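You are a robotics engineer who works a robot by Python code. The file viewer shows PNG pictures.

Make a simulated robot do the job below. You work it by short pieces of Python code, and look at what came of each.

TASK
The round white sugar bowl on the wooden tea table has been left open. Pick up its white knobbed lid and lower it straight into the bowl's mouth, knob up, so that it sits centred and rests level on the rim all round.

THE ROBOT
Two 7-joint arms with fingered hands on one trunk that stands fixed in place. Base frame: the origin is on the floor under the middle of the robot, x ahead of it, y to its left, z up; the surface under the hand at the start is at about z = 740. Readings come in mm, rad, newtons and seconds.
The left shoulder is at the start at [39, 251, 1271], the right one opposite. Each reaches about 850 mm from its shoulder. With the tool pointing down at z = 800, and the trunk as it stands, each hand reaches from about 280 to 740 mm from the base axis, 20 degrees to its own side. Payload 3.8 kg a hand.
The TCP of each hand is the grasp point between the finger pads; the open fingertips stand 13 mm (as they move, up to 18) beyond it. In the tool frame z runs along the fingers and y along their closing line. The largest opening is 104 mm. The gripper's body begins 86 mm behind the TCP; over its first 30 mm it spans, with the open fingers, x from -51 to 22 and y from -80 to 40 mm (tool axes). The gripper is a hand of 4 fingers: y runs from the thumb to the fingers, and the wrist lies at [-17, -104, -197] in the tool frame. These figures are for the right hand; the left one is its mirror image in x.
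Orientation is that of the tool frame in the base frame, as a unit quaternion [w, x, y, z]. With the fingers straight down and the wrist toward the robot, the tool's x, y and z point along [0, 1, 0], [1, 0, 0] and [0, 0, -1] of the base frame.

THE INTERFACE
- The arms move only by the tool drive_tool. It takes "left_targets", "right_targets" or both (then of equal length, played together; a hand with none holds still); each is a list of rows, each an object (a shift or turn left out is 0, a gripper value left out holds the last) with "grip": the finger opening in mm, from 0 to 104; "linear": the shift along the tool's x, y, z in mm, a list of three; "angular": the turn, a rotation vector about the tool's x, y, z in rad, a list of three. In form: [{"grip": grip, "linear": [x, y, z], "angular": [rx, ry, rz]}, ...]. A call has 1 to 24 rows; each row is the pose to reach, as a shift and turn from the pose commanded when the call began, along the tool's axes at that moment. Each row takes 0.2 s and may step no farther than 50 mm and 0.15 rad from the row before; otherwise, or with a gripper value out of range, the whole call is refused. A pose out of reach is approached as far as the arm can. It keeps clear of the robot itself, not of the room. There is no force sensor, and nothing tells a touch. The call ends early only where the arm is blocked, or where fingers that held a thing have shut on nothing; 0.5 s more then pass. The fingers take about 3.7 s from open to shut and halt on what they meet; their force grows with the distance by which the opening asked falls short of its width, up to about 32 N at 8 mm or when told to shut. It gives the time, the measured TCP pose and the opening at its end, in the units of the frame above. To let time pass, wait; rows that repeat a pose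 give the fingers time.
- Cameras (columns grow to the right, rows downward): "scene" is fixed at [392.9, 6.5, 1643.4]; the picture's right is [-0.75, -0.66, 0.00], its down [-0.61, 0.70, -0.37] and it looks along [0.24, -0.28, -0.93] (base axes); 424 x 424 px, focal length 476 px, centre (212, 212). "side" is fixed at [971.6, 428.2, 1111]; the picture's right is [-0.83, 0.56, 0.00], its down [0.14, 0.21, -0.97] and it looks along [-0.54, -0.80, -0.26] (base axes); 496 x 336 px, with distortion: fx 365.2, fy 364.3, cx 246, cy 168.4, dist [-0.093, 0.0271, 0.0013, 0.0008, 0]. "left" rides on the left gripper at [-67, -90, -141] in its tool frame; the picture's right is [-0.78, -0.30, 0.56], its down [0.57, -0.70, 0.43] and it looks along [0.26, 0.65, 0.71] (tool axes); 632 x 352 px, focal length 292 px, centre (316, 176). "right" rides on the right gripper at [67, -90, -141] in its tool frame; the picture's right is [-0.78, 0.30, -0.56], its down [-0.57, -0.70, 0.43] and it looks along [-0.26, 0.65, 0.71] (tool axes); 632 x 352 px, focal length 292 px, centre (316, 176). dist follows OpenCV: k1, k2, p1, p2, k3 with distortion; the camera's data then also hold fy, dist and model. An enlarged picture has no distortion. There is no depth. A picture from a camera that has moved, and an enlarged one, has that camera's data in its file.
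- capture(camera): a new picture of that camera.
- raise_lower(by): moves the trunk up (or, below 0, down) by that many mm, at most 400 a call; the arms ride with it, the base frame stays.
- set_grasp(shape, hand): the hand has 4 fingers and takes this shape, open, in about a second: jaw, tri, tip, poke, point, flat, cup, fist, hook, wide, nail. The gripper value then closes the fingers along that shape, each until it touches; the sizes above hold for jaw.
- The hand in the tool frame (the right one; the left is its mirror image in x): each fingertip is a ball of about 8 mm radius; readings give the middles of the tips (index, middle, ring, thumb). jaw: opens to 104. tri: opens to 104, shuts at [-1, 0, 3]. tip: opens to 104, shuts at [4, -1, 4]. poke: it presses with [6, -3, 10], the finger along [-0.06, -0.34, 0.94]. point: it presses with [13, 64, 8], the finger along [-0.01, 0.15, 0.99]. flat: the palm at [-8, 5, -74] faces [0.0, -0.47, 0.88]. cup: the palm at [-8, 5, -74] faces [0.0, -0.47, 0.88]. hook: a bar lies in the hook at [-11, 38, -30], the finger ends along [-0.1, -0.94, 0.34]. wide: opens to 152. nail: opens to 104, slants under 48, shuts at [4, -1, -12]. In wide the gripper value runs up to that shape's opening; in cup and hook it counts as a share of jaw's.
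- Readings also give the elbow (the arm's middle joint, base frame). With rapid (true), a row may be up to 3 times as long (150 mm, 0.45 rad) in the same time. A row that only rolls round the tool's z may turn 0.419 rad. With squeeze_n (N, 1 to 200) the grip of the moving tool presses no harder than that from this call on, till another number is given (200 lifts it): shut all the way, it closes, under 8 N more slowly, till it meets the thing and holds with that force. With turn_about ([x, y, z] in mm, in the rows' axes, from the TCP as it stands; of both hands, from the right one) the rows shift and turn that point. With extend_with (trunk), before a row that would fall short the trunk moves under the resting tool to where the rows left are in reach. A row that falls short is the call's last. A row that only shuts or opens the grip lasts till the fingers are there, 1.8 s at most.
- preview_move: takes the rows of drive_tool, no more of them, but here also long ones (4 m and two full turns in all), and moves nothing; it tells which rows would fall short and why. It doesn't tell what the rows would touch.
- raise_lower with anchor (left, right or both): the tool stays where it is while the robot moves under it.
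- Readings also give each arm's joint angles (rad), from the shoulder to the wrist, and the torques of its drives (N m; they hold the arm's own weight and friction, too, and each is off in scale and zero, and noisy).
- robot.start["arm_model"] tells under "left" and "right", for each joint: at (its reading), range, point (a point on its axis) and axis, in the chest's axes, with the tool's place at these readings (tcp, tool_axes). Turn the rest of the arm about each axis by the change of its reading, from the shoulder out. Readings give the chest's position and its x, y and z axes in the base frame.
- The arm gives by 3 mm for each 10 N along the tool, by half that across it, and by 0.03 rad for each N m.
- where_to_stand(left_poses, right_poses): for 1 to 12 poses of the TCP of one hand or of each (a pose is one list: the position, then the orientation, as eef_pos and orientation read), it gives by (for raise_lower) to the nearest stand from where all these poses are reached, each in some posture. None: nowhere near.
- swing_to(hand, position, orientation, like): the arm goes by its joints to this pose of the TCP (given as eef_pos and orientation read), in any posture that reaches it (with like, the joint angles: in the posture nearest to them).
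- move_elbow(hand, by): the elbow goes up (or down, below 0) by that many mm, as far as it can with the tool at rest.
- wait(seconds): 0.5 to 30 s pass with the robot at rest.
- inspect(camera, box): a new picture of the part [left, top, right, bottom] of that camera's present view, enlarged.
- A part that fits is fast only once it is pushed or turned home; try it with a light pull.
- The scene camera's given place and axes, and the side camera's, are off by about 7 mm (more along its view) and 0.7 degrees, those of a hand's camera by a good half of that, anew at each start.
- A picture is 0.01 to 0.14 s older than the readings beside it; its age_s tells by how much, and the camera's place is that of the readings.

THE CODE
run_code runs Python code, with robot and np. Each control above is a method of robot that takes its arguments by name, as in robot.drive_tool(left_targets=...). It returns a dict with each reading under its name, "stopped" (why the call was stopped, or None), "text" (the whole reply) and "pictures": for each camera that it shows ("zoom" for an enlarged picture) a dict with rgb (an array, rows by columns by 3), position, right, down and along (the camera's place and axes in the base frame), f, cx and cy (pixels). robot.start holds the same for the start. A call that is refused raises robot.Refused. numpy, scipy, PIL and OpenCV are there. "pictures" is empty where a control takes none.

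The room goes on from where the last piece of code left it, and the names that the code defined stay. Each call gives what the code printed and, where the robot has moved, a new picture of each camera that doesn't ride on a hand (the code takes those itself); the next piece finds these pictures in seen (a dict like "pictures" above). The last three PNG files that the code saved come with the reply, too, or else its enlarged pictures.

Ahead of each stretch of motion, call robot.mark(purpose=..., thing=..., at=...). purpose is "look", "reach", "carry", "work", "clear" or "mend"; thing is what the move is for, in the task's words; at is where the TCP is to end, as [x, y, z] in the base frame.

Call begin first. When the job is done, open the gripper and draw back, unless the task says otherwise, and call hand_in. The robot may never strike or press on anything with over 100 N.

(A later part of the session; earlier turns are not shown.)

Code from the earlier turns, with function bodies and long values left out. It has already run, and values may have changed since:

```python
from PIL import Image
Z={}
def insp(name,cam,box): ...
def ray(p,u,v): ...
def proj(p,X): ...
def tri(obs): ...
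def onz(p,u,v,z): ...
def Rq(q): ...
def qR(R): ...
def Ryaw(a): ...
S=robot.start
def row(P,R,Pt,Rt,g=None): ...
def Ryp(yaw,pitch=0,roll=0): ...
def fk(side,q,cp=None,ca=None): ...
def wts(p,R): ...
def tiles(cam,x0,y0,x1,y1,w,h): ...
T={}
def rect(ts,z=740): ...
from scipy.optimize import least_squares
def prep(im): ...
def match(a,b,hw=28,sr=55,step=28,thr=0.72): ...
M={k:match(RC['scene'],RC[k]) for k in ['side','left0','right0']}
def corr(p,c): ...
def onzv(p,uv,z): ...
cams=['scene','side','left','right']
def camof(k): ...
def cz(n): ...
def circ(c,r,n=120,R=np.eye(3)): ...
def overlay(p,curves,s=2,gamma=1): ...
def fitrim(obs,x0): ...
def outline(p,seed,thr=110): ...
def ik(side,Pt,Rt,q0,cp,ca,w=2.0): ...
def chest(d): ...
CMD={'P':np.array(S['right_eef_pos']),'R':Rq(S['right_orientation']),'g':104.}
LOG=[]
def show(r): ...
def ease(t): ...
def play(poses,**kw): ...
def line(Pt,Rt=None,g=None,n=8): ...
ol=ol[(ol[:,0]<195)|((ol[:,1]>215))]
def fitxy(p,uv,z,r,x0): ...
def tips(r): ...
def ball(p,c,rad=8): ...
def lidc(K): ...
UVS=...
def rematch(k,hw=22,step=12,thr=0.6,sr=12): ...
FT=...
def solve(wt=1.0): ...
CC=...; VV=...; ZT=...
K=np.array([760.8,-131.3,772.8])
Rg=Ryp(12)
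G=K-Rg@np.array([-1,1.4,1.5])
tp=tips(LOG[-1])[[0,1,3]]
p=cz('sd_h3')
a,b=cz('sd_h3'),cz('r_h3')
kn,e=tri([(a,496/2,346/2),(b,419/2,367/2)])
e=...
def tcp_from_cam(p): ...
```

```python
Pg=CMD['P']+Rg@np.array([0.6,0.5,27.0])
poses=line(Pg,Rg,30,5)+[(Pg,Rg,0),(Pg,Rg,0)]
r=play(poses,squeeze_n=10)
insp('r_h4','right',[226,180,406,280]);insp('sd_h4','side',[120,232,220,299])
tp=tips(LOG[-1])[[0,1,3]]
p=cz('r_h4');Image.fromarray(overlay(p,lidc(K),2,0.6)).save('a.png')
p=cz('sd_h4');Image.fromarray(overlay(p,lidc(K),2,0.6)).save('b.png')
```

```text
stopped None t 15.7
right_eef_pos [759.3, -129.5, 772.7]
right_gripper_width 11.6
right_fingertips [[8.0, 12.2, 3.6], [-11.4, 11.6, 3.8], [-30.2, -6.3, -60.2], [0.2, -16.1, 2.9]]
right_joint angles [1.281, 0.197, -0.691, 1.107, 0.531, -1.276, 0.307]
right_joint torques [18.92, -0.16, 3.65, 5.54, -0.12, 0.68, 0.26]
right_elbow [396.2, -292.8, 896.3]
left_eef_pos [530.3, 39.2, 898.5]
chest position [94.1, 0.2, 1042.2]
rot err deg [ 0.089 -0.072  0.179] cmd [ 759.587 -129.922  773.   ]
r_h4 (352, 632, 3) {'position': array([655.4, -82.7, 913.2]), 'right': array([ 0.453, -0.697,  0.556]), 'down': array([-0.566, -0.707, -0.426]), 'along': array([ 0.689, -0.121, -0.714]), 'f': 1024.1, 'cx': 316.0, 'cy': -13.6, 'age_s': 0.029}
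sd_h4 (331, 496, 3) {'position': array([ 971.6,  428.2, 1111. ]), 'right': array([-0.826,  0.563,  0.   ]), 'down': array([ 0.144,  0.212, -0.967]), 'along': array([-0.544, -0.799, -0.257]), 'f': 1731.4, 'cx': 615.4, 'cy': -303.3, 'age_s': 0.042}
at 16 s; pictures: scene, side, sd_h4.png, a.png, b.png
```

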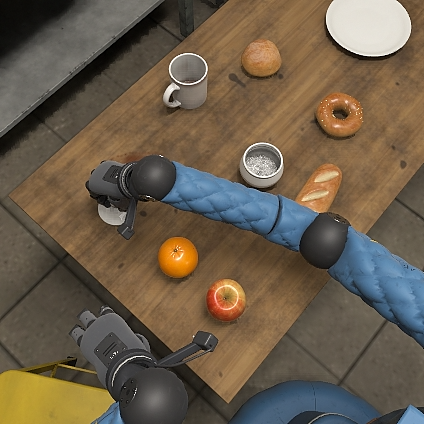

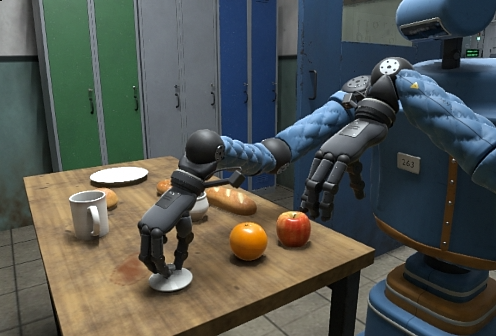

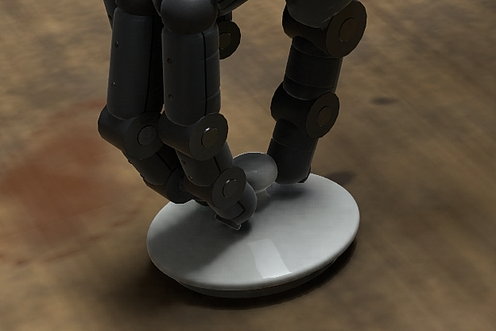

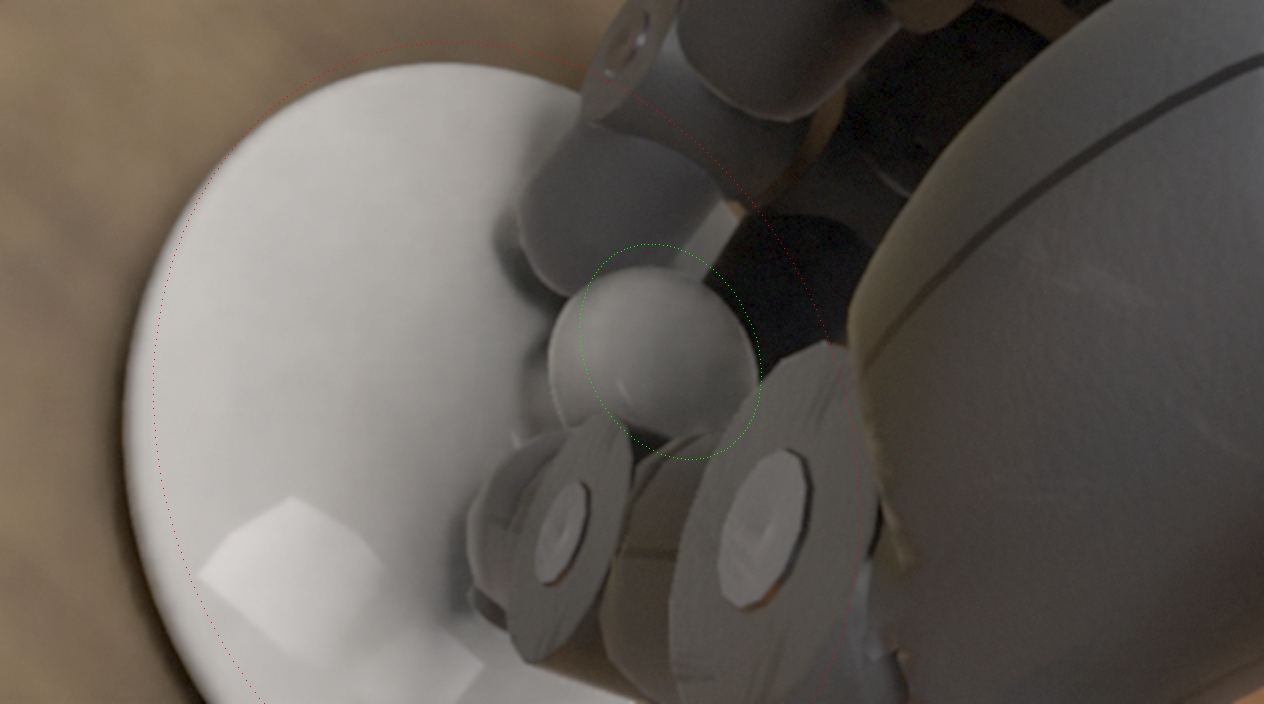

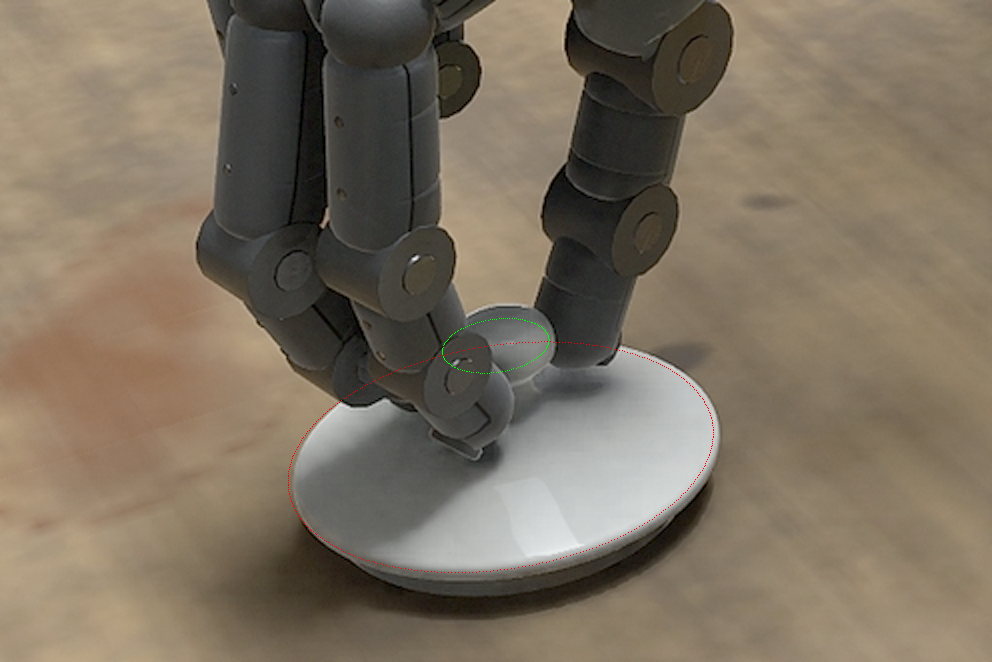

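```python
insp('sc_bowl2','scene',[226,130,296,200]);insp('sd_bowl2','side',[151,178,231,232])
def edgefit(p,c,rad,span,sign,n=90,R=np.eye(3),ch=2,minq=3):
    from scipy.ndimage import map_coordinates,gaussian_filter
    g=gaussian_filter(p['rgb'][...,ch].astype(float),0.8);out=[]
    uv=proj(p,circ(c,rad,n+1,R))[:-1];t=np.roll(uv,-1,0)-np.roll(uv,1,0);nr=np.c_[t[:,1],-t[:,0]];nr/=np.linalg.norm(nr,axis=1)[:,None]
    nr*=np.sign(((uv-uv.mean(0))*nr).sum(1))[:,None]
    s=np.arange(-span,span+.01,0.25)
    for a,b in zip(uv,nr):
        q=a+s[:,None]*b
        if q.min()<1 or q[:,0].max()>g.shape[1]-1 or q[:,1].max()>g.shape[0]-1: continue
        v=map_coordinates(g,[q[:,1]-.5,q[:,0]-.5],order=3);d=sign*np.gradient(v)*4;i=d.argmax()
        if d[i]>minq and 0<i<len(s)-1:out.append(q[i])
    return np.array(out)
B,e=tri([(cz('sc_bowl'),224.5,184),(cz('sd_bowl'),247.5,103.5),(cz('r_bowl'),355,154)]);print(B,e,B[2]-ZT)
cs=[circ(B,39.2,300),circ(B,34.6,300)]
Image.fromarray(np.hstack([overlay(cz('sd_bowl'),cs,2)[:662,250:750],overlay(cz('sc_bowl2'),cs,2)[100:762,150:750],overlay(corr(Z['r_bowl'],CC['right']+VV['right0']),cs,2)[:662,400:950]])).save('c.png')
robot.mark(purpose='carry',thing='white knobbed lid',at=[float(round(B[0]+1)),float(round(B[1]+1)),830.])
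r=play(line(CMD['P']+[0,0,40],None,None,4))
insp('r_h5','right',[226,180,406,280]);insp('sd_h5','side',[120,222,220,289])
Image.fromarray(overlay(cz('r_h5'),lidc(K+[-1.3,0,40]),2,0.6)).save('a.png')
Image.fromarray(overlay(cz('sd_h5'),lidc(K+[-1.3,0,40]),2,0.6)).save('b.png')
im=Image.open('c.png').copy();im.save('c.png')
```

```text
sc_bowl2 (424, 424, 3) {'position': array([ 392.9,    6.5, 1643.4]), 'right': array([-0.751, -0.66 ,  0.   ]), 'down': array([-0.614,  0.698, -0.368]), 'along': array([ 0.243, -0.276, -0.93 ]), 'f': 2882.4, 'cx': -84.8, 'cy': 496.7, 'age_s': 0.039}
sd_bowl2 (331, 496, 3) {'position': array([ 971.6,  428.2, 1111. ]), 'right': array([-0.826,  0.563,  0.   ]), 'down': array([ 0.144,  0.212, -0.967]), 'along': array([-0.544, -0.799, -0.257]), 'f': 2209.3, 'cx': 583.3, 'cy': -58.5, 'age_s': 0.042}
[ 594.66  -383.105  805.094] [0.4, 0.5, 0.3] 63.593776498478974
stopped None t 16.9
right_eef_pos [758.1, -129.0, 812.3]
right_gripper_width 11.7
right_fingertips [[8.0, 12.2, 3.6], [-11.4, 11.6, 3.8], [-30.6, -4.0, -64.3], [0.1, -15.1, 2.8]]
right_joint angles [1.339, 0.195, -0.672, 1.134, 0.548, -1.36, 0.307]
right_joint torques [18.82, 0.25, 4.01, 6.2, -0.13, 0.81, 0.3]
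right_elbow [406.3, -295.2, 915.8]
left_eef_pos [530.3, 39.1, 898.5]
chest position [94.1, 0.2, 1042.1]
rot err deg [0.072 0.089 0.179] cmd [ 759.587 -129.922  813.   ]
r_h5 (352, 632, 3) {'position': array([656.7, -82.1, 954.3]), 'right': array([ 0.453, -0.698,  0.554]), 'down': array([-0.566, -0.706, -0.426]), 'along': array([ 0.689, -0.12 , -0.715]), 'f': 1024.1, 'cx': 316.0, 'cy': -13.6, 'age_s': 0.024}
sd_h5 (331, 496, 3) {'position': array([ 971.6,  428.2, 1111. ]), 'right': array([-0.826,  0.563,  0.   ]), 'down': array([ 0.144,  0.212, -0.967]), 'along': array([-0.544, -0.799, -0.257]), 'f': 1737.8, 'cx': 616.1, 'cy': -256.1, 'age_s': 0.038}
at 17 s; pictures: scene, side, a.png, b.png, c.png
```

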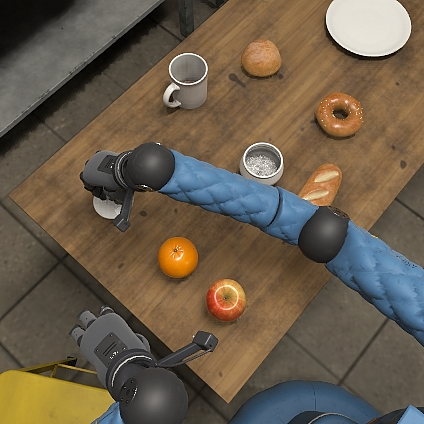

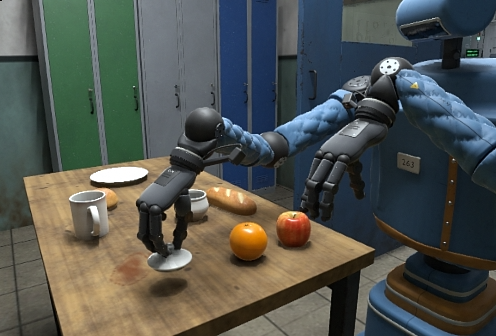

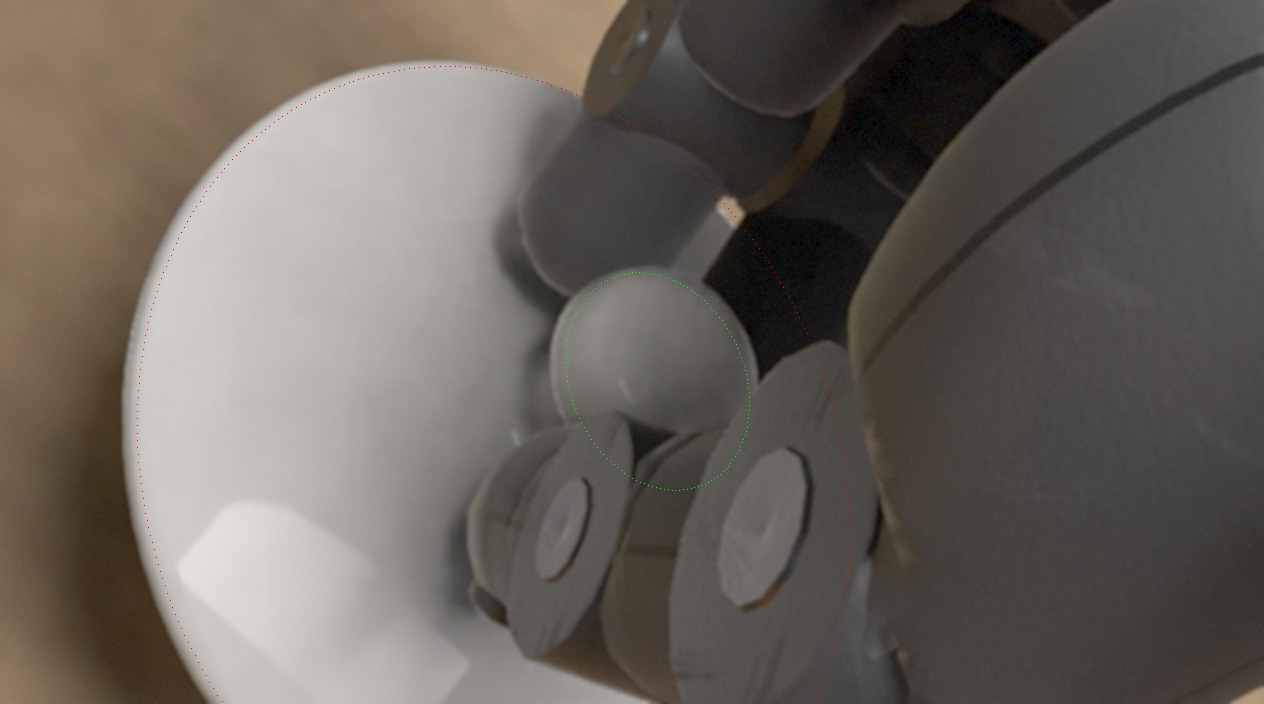

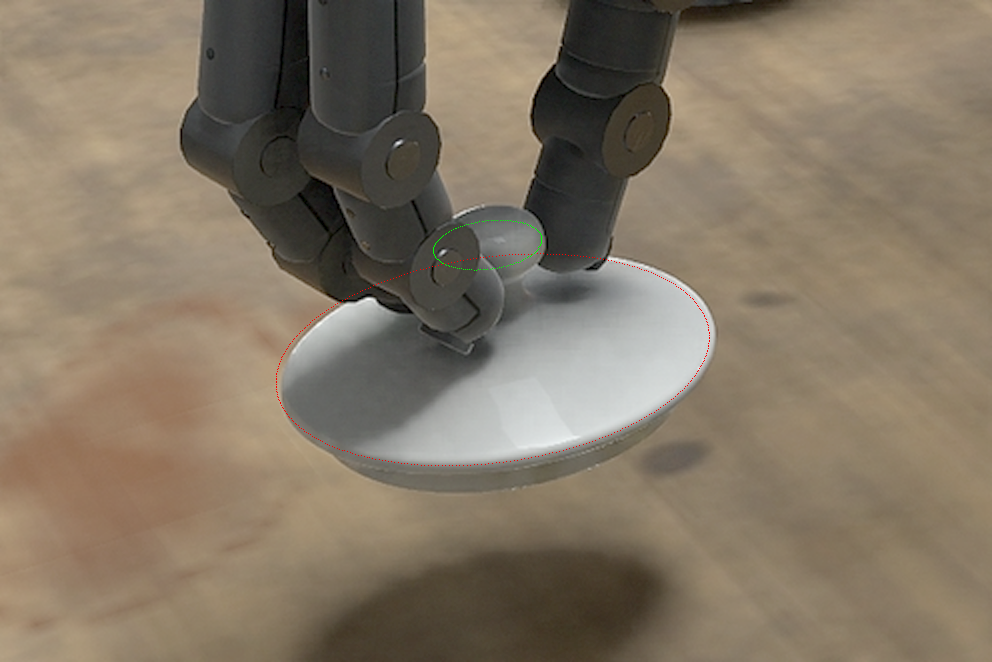

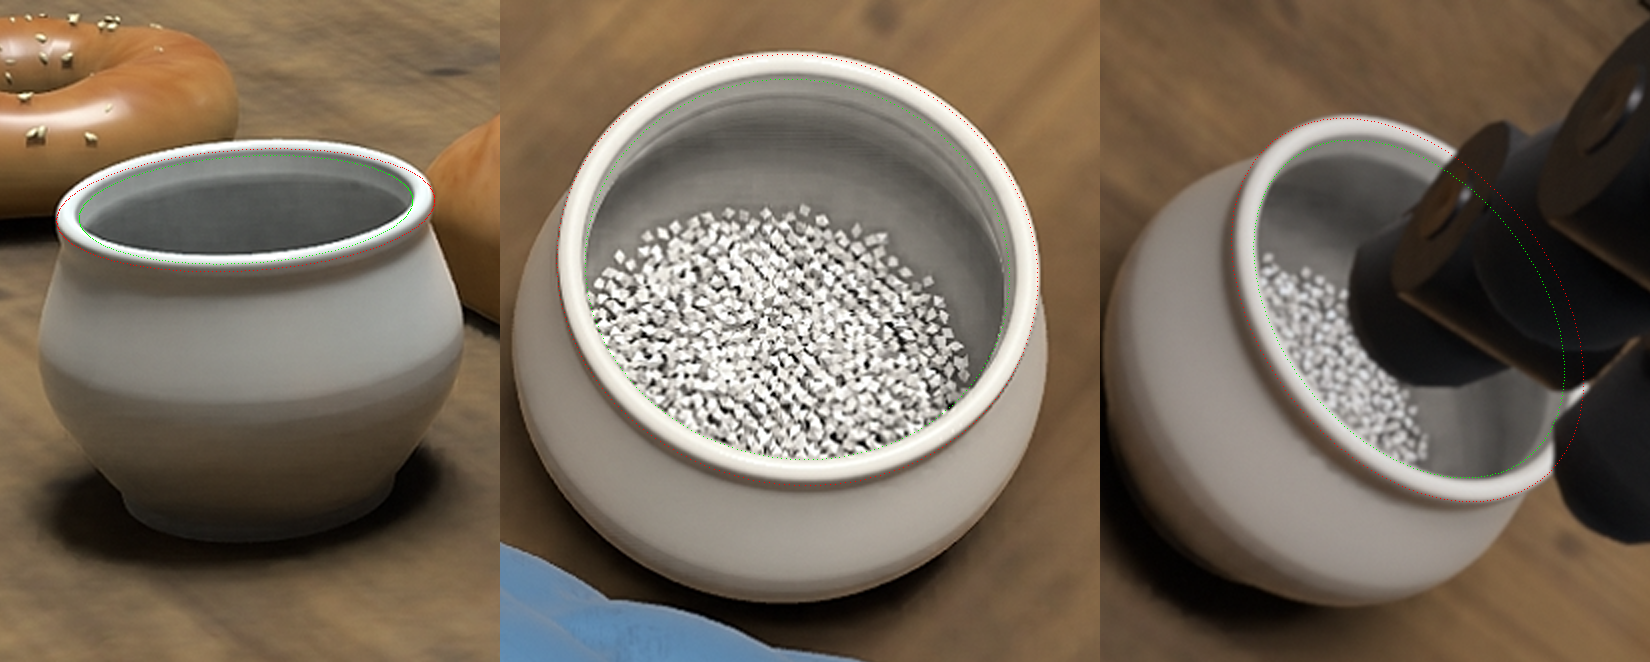

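```python
q=np.array(LOG[-1]['right_joint angles'])
H=np.array([595.6,-382.4,851]);p0=CMD['P'].copy();c1=p0+[-5,-10,75];c2=H+[10,15,50];n=15;poses=[]
for i in range(1,n+1):
    t=i/n;s=0.5*ease(t)+0.5*t
    poses.append(((1-s)**3*p0+3*s*(1-s)**2*c1+3*s*s*(1-s)*c2+s**3*H,Ryp(12-12*ease(t)),None))
print(np.linalg.norm(np.diff([p0]+[p[0] for p in poses],axis=0),axis=1))
el=[]
for p in poses:
    q,e,J=ik('right',p[0],p[1],q,LOG[-1]['chest position'],LOG[-1]['chest axes']);el.append(J[3])
el=np.array(el);print(el[::2].round(),q)
pv=robot.preview_move(right_targets=[row(CMD['P'],CMD['R'],*p) for p in poses])['text'];print(pv)
if el[:,2].min()>840 and pv.startswith('every'):
    r=play(poses)
    insp('r_h6','right',[186,170,416,330]);insp('sd_h6','side',[151,160,231,214]);insp('sc_h6','scene',[226,125,296,195])
```

```text
[ 8.796 11.76  15.87  21.123 26.854 32.033 35.62  36.85  35.426 31.596
 26.076 19.883 14.074  9.48   6.401]
[[ 407. -295.  918.]
 [ 406. -309.  920.]
 [ 395. -341.  915.]
 [ 371. -387.  906.]
 [ 335. -434.  897.]
 [ 298. -468.  891.]
 [ 271. -485.  887.]
 [ 259. -490.  883.]] [ 0.86   0.864 -0.208  1.9    0.834 -1.611  0.383]
every row is in reach
right fingertips at the last pose, as now bent (base frame): [[608.0, -374.0, 847.0], [607.0, -393.0, 847.0], [590.0, -412.0, 915.0], [580.0, -382.0, 848.0]]
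stopped None t 20.2
right_eef_pos [594.0, -382.1, 850.8]
right_gripper_width 11.5
right_fingertips [[8.0, 12.2, 3.6], [-11.4, 11.6, 3.8], [-30.6, -4.0, -64.3], [0.1, -15.1, 2.8]]
right_joint angles [0.878, 0.904, -0.248, 1.913, 0.862, -1.59, 0.419]
right_joint torques [12.14, 8.1, 5.78, 3.81, -0.18, 0.94, 0.25]
right_elbow [254.4, -498.5, 890.7]
left_eef_pos [529.7, 38.0, 899.8]
chest position [90.6, -0.3, 1041.3]
rot err deg [ 0.    -0.162  0.   ] cmd [ 595.6 -382.4  851. ]
r_h6 (352, 632, 3) {'position': array([ 503.4, -314. ,  990.9]), 'right': array([ 0.295, -0.775,  0.559]), 'down': array([-0.7  , -0.573, -0.426]), 'along': array([ 0.65 , -0.266, -0.712]), 'f': 641.7, 'cx': 349.0, 'cy': 13.2, 'age_s': 0.029}
sd_h6 (331, 496, 3) {'position': array([ 971.6,  428.2, 1111. ]), 'right': array([-0.826,  0.563,  0.   ]), 'down': array([ 0.144,  0.212, -0.967]), 'along': array([-0.544, -0.799, -0.257]), 'f': 2212.8, 'cx': 583.5, 'cy': 51.6, 'age_s': 0.043}
sc_h6 (424, 424, 3) {'position': array([ 392.9,    6.5, 1643.4]), 'right': array([-0.751, -0.66 ,  0.   ]), 'down': array([-0.614,  0.698, -0.368]), 'along': array([ 0.243, -0.276, -0.93 ]), 'f': 2882.4, 'cx': -84.8, 'cy': 527.0, 'age_s': 0.039}
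at 20 s; pictures: scene, side, r_h6.png, sd_h6.png, sc_h6.png
```

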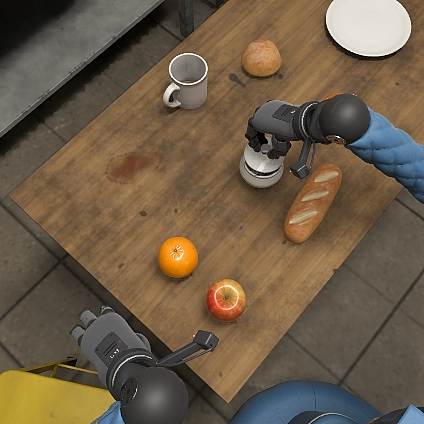

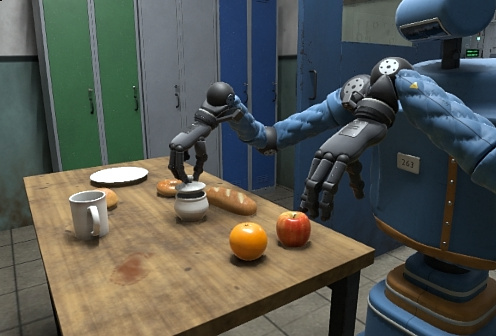

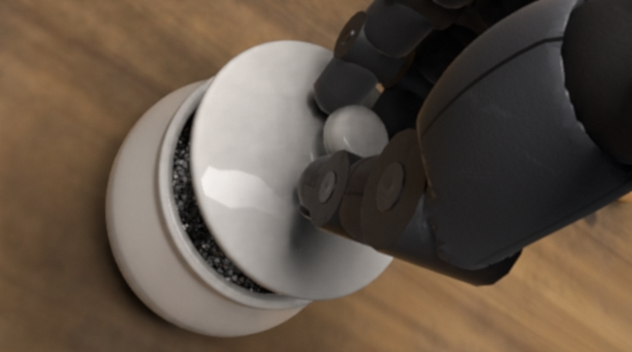

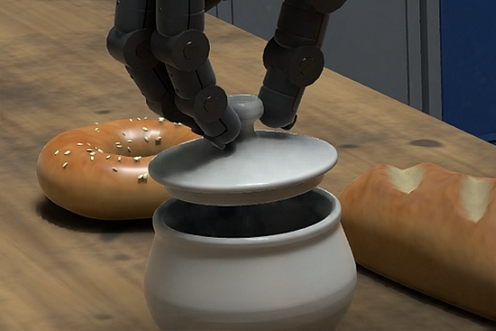

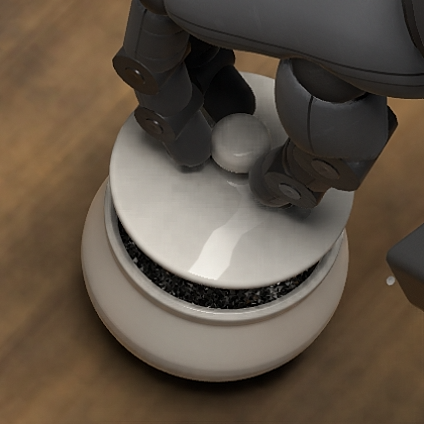

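```python
a,b=cz('sd_h6'),cz('sc_h6')
kn,e=tri([(a,241,108.5),(b,240,143.5)]);print('knob',kn,e)
B=np.array([594.66,-383.1,805.4])
Lc=np.array([B[0],B[1],828.8])
cs=[circ(Lc,39,300),circ(B,39.2,300),circ(Lc+[0,0,22],9.7,80),circ(Lc-[0,0,9.2],33,200)]
Image.fromarray(overlay(a,cs,5,0.8)[400:1350,650:1850]).save('a.png')
Image.fromarray(overlay(b,cs,4,0.8)[230:1400,350:1500]).save('b.png')
Image.fromarray(overlay(cz('r_h6'),cs,3,0.8)[50:1050,280:1350]).save('c.png')
```

```text
knob [ 595.199 -383.877  851.108] [0.0, 0.0]
at 20 s; pictures: a.png, b.png, c.png
```

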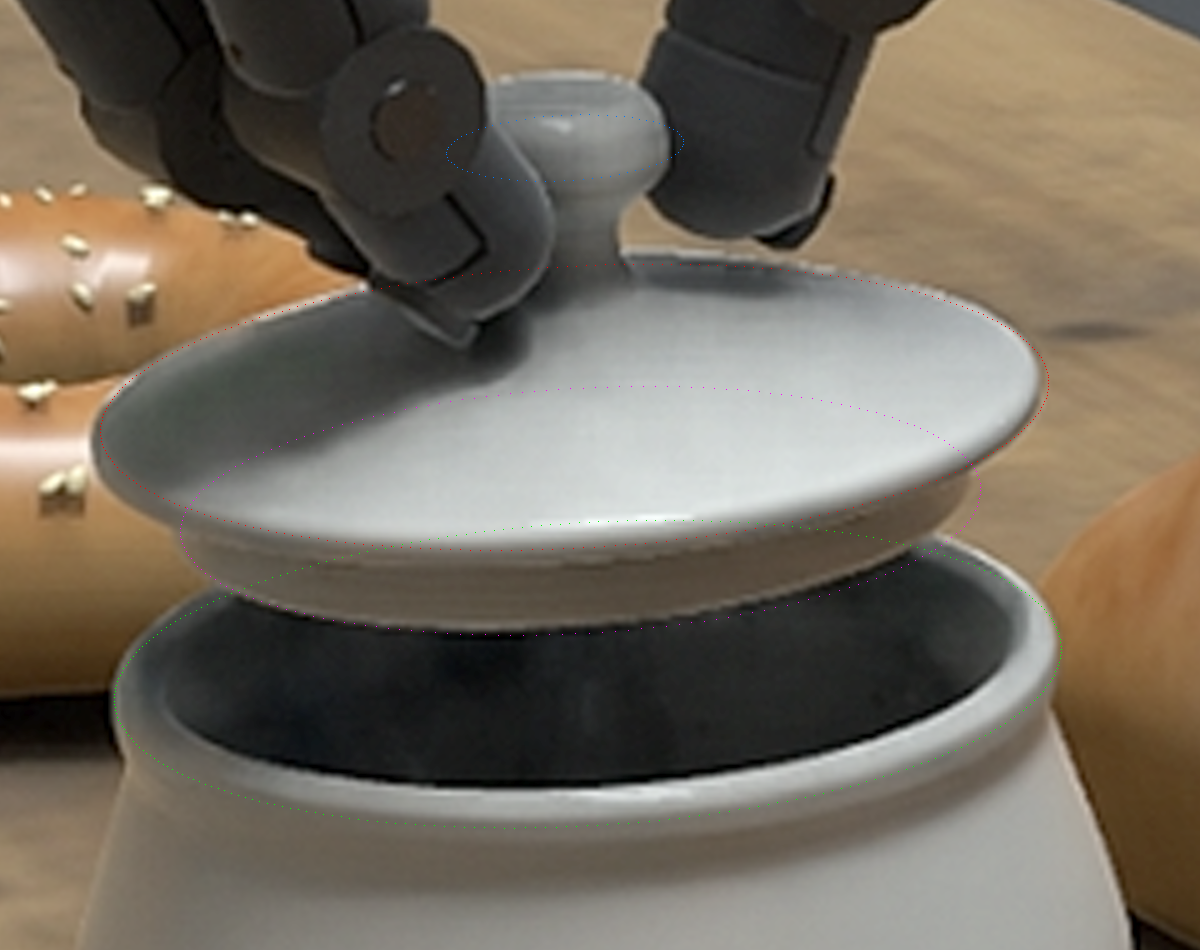

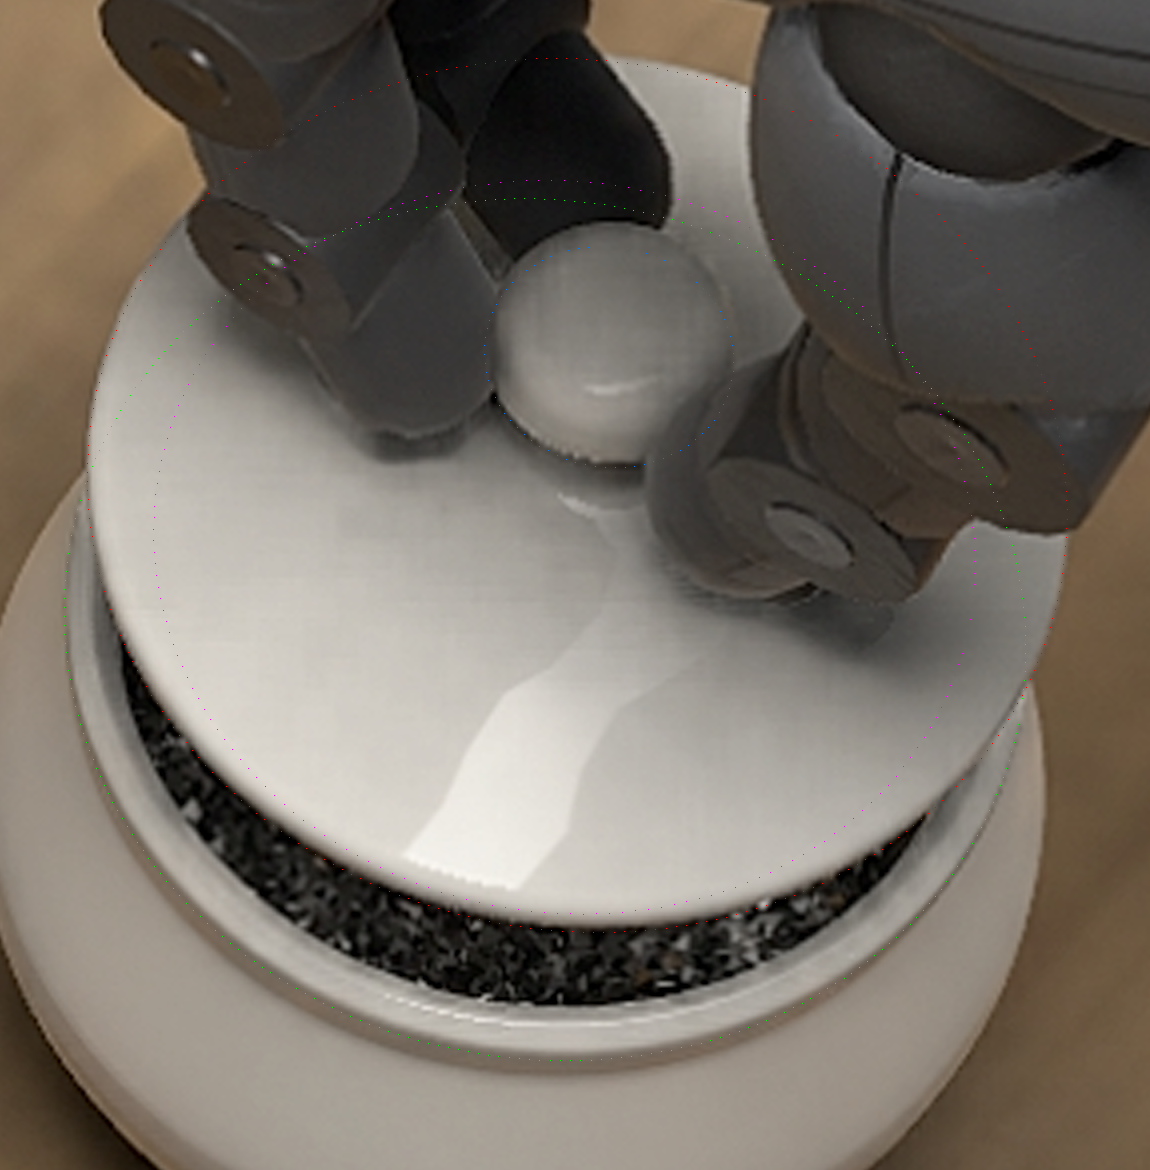

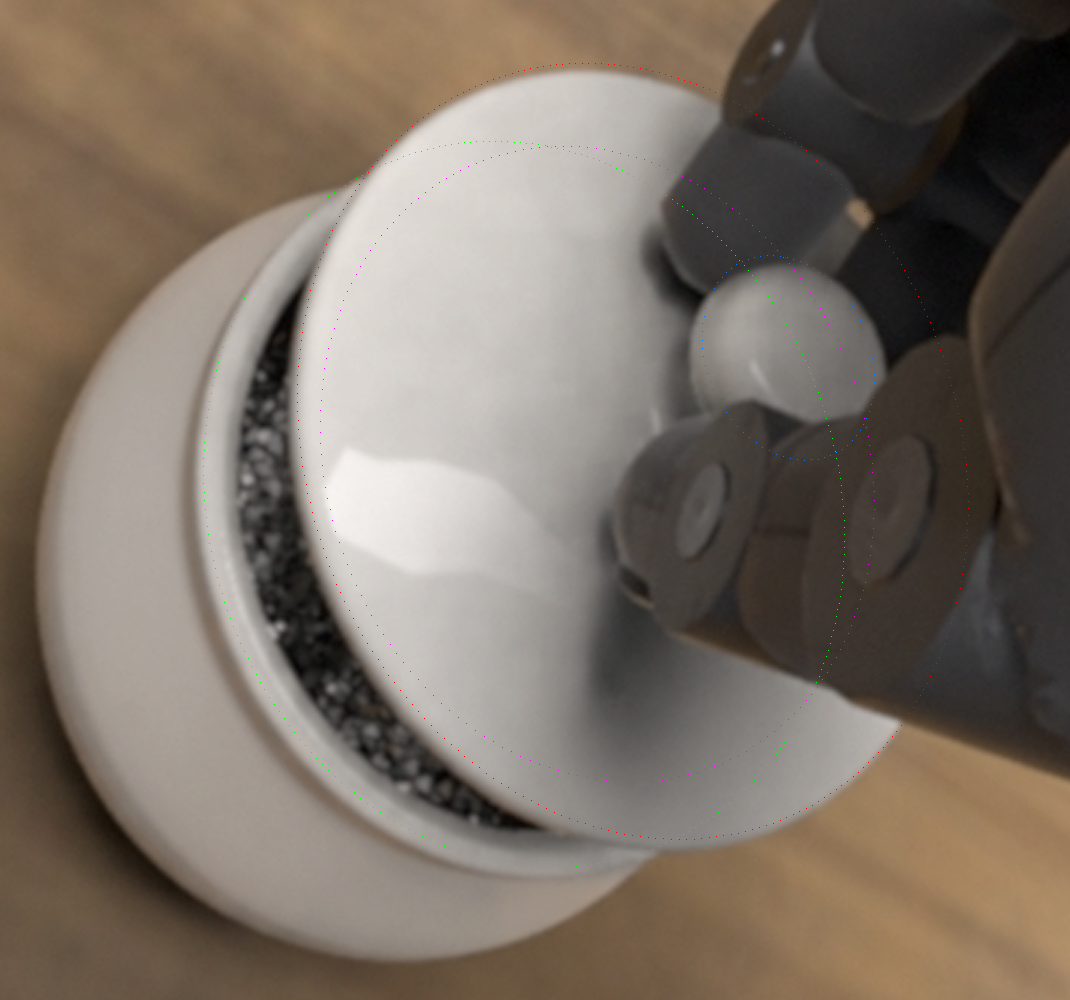

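```python
r=play(line(CMD['P']+[-0.3,0.3,-20.2],None,None,7))
insp('r_h7','right',[186,170,416,330]);insp('sd_h7','side',[151,170,231,224]);insp('sc_h7','scene',[226,125,296,195])
def chk(n,z=808.9):
    Lc=np.array([B[0],B[1],z])
    cs=[circ(Lc,39,300),circ(B,39.2,300),circ(Lc+[0,0,22],9.7,80)]
    Image.fromarray(overlay(cz('sd_'+n),cs,5,0.8)[300:1250,650:1850]).save('a.png')
    Image.fromarray(overlay(cz('sc_'+n),cs,3,0.8)[200:1180,220:1150]).save('b.png')
    Image.fromarray(overlay(cz('r_'+n),[],2,0.8)).save('c.png')
chk('h7')
```

```text
stopped None t 21.8
right_eef_pos [593.9, -382.6, 831.7]
right_gripper_width 11.5
right_fingertips [[8.0, 12.2, 3.6], [-11.4, 11.6, 3.8], [-30.6, -4.0, -64.3], [0.1, -15.1, 2.8]]
right_joint angles [0.827, 0.901, -0.25, 1.913, 0.838, -1.545, 0.419]
right_joint torques [12.06, 8.47, 6.29, 4.01, -0.29, 0.87, 0.33]
right_elbow [245.7, -499.1, 883.3]
left_eef_pos [529.7, 38.0, 899.8]
chest position [90.6, -0.3, 1041.3]
rot err deg [-0.081 -0.081  0.   ] cmd [ 595.3 -382.1  830.8]
r_h7 (352, 632, 3) {'position': array([ 503.1, -313.6,  971.3]), 'right': array([ 0.296, -0.776,  0.557]), 'down': array([-0.701, -0.573, -0.425]), 'along': array([ 0.649, -0.264, -0.713]), 'f': 641.7, 'cx': 349.0, 'cy': 13.2, 'age_s': 0.04}
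sd_h7 (331, 496, 3) {'position': array([ 971.6,  428.2, 1111. ]), 'right': array([-0.826,  0.563,  0.   ]), 'down': array([ 0.144,  0.212, -0.967]), 'along': array([-0.544, -0.799, -0.257]), 'f': 2212.8, 'cx': 583.8, 'cy': -9.5, 'age_s': 0.054}
sc_h7 (424, 424, 3) {'position': array([ 392.9,    6.5, 1643.4]), 'right': array([-0.751, -0.66 ,  0.   ]), 'down': array([-0.614,  0.698, -0.368]), 'along': array([ 0.243, -0.276, -0.93 ]), 'f': 2882.4, 'cx': -84.8, 'cy': 527.0, 'age_s': 0.05}
at 22 s; pictures: scene, side, a.png, b.png, c.png
```

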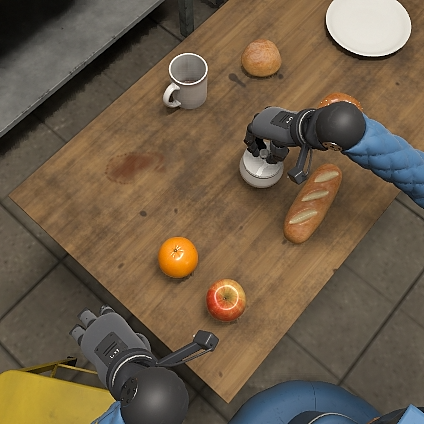

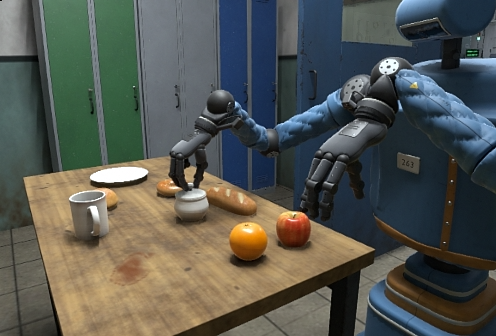

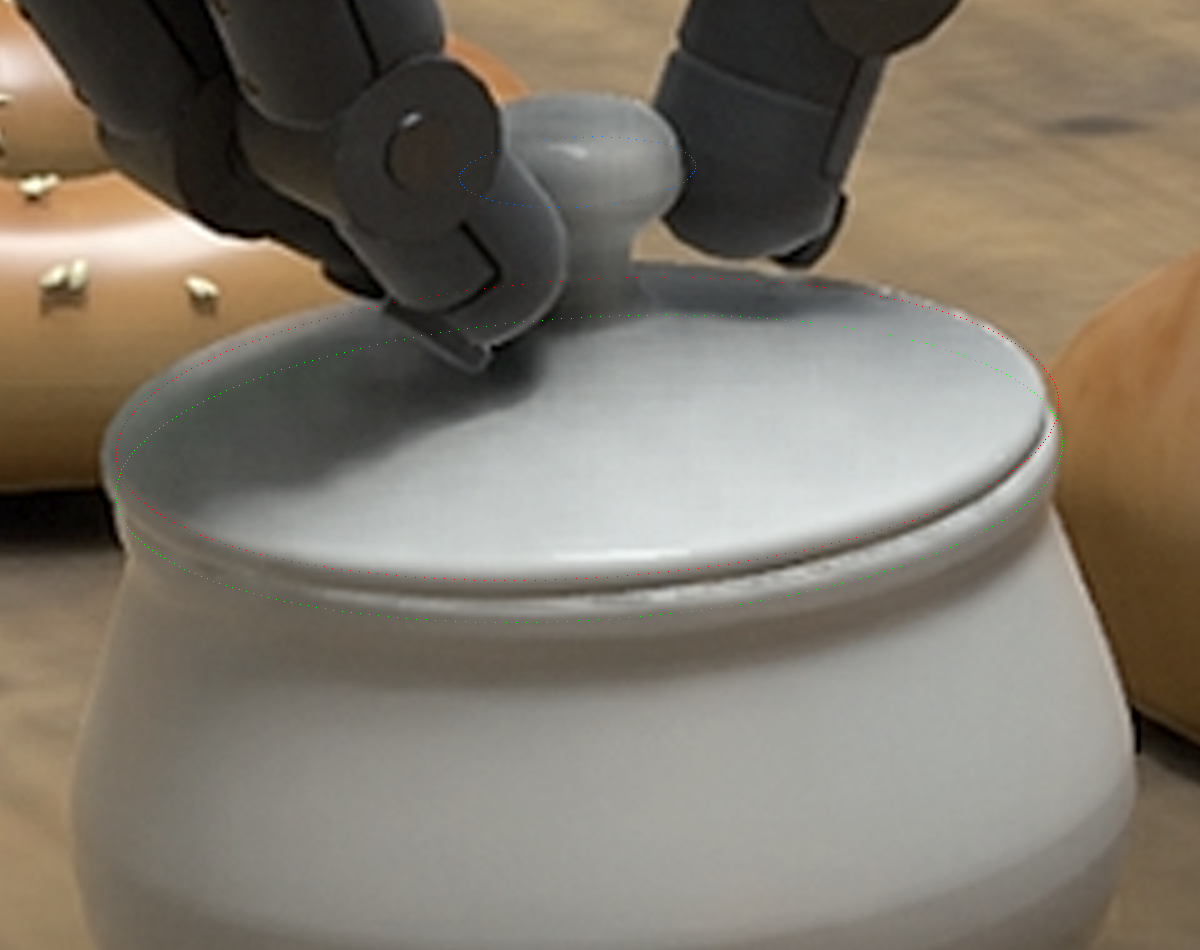

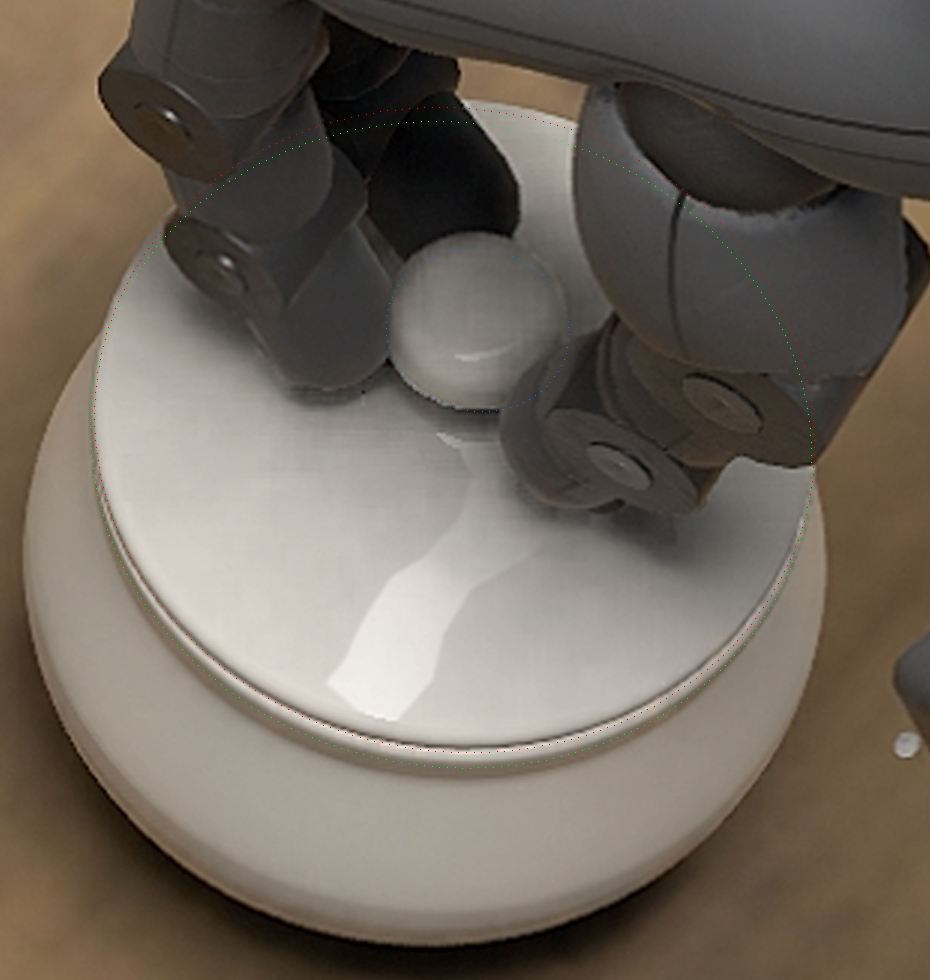

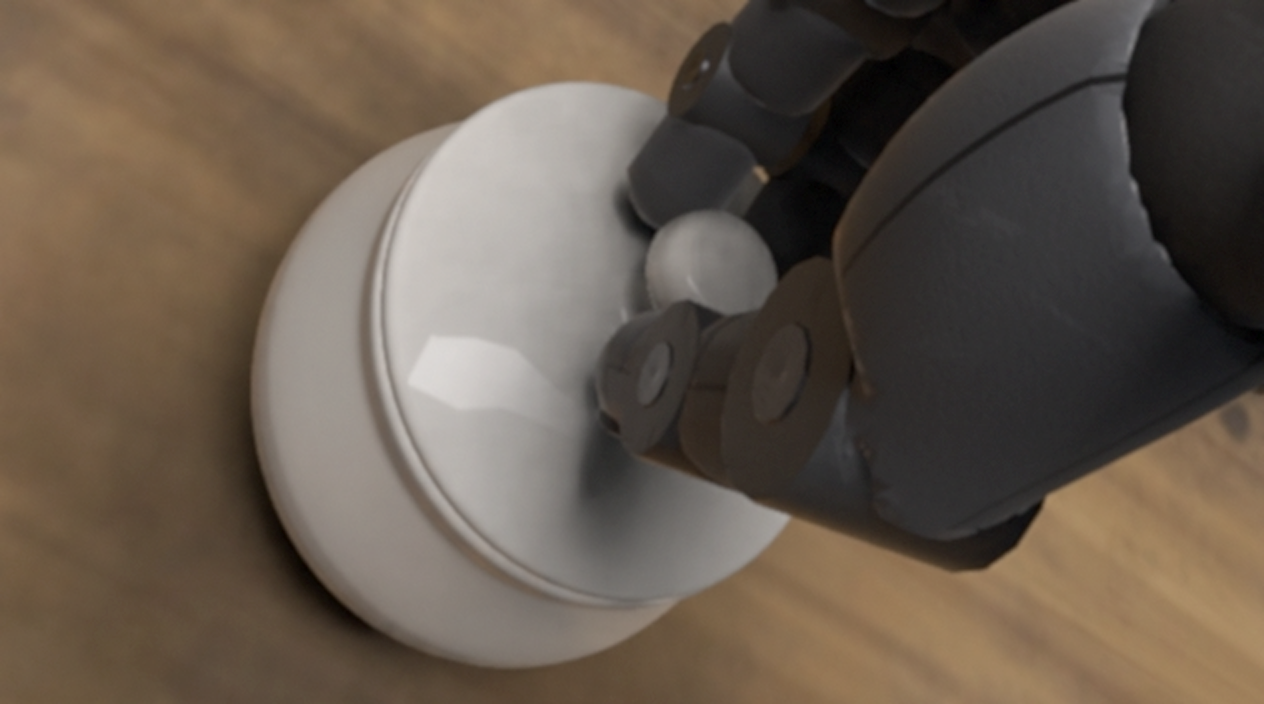

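```python
Ps=CMD['P']+[-0.6,0.4,-0.6]
r=play([(Ps,CMD['R'],None)])
robot.mark(purpose='clear',thing='white knobbed lid',at=[595,-382,930])
poses=[(Ps,CMD['R'],22),(Ps,CMD['R'],38)]
CMD['g']=38
poses+=line(Ps+[0,0,100],None,72,7)
r=play(poses)
insp('r_h8','right',[216,200,416,352]);insp('sd_h8','side',[151,170,231,224]);insp('sc_h8','scene',[226,125,296,195])
chk('h8')
```

```text
stopped None t 22.3
right_eef_pos [593.7, -382.3, 830.5]
right_gripper_width 11.5
right_fingertips [[8.0, 12.2, 3.6], [-11.4, 11.6, 3.8], [-30.6, -4.0, -64.3], [0.1, -15.1, 2.8]]
right_joint angles [0.822, 0.902, -0.246, 1.918, 0.838, -1.543, 0.421]
right_joint torques [11.62, 8.38, 5.43, 3.32, -0.14, 0.64, 0.21]
right_elbow [245.5, -499.2, 882.6]
left_eef_pos [529.6, 38.0, 899.8]
chest position [90.4, -0.2, 1041.4]
rot err deg [-0.162 -0.162  0.   ] cmd [ 594.7 -381.7  830.2]
stopped None t 25.8
right_eef_pos [592.6, -381.0, 929.2]
right_gripper_width 71.5
right_fingertips [[11.6, 44.0, 3.8], [-11.1, 43.7, 3.6], [-30.1, -7.8, -54.0], [-0.1, -43.6, 3.0]]
right_joint angles [1.115, 0.883, -0.271, 1.878, 0.93, -1.777, 0.414]
right_joint torques [12.69, 6.77, 5.49, 2.71, -0.14, 0.87, 0.22]
right_elbow [287.7, -494.3, 926.7]
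left_eef_pos [529.7, 38.0, 899.8]
chest position [90.6, -0.3, 1041.3]
rot err deg [-0.162 -0.162  0.   ] cmd [ 594.7 -381.7  930.2]
r_h8 (352, 632, 3) {'position': array([ 501.8, -313.3, 1070.4]), 'right': array([ 0.296, -0.775,  0.558]), 'down': array([-0.701, -0.573, -0.424]), 'along': array([ 0.649, -0.266, -0.713]), 'f': 675.5, 'cx': 316.0, 'cy': -55.6, 'age_s': 0.026}
sd_h8 (331, 496, 3) {'position': array([ 971.6,  428.2, 1111. ]), 'right': array([-0.826,  0.563,  0.   ]), 'down': array([ 0.144,  0.212, -0.967]), 'along': array([-0.544, -0.799, -0.257]), 'f': 2212.8, 'cx': 583.8, 'cy': -9.5, 'age_s': 0.039}
sc_h8 (424, 424, 3) {'position': array([ 392.9,    6.5, 1643.4]), 'right': array([-0.751, -0.66 ,  0.   ]), 'down': array([-0.614,  0.698, -0.368]), 'along': array([ 0.243, -0.276, -0.93 ]), 'f': 2882.4, 'cx': -84.8, 'cy': 527.0, 'age_s': 0.036}
at 26 s; pictures: scene, side, a.png, b.png, c.png
```

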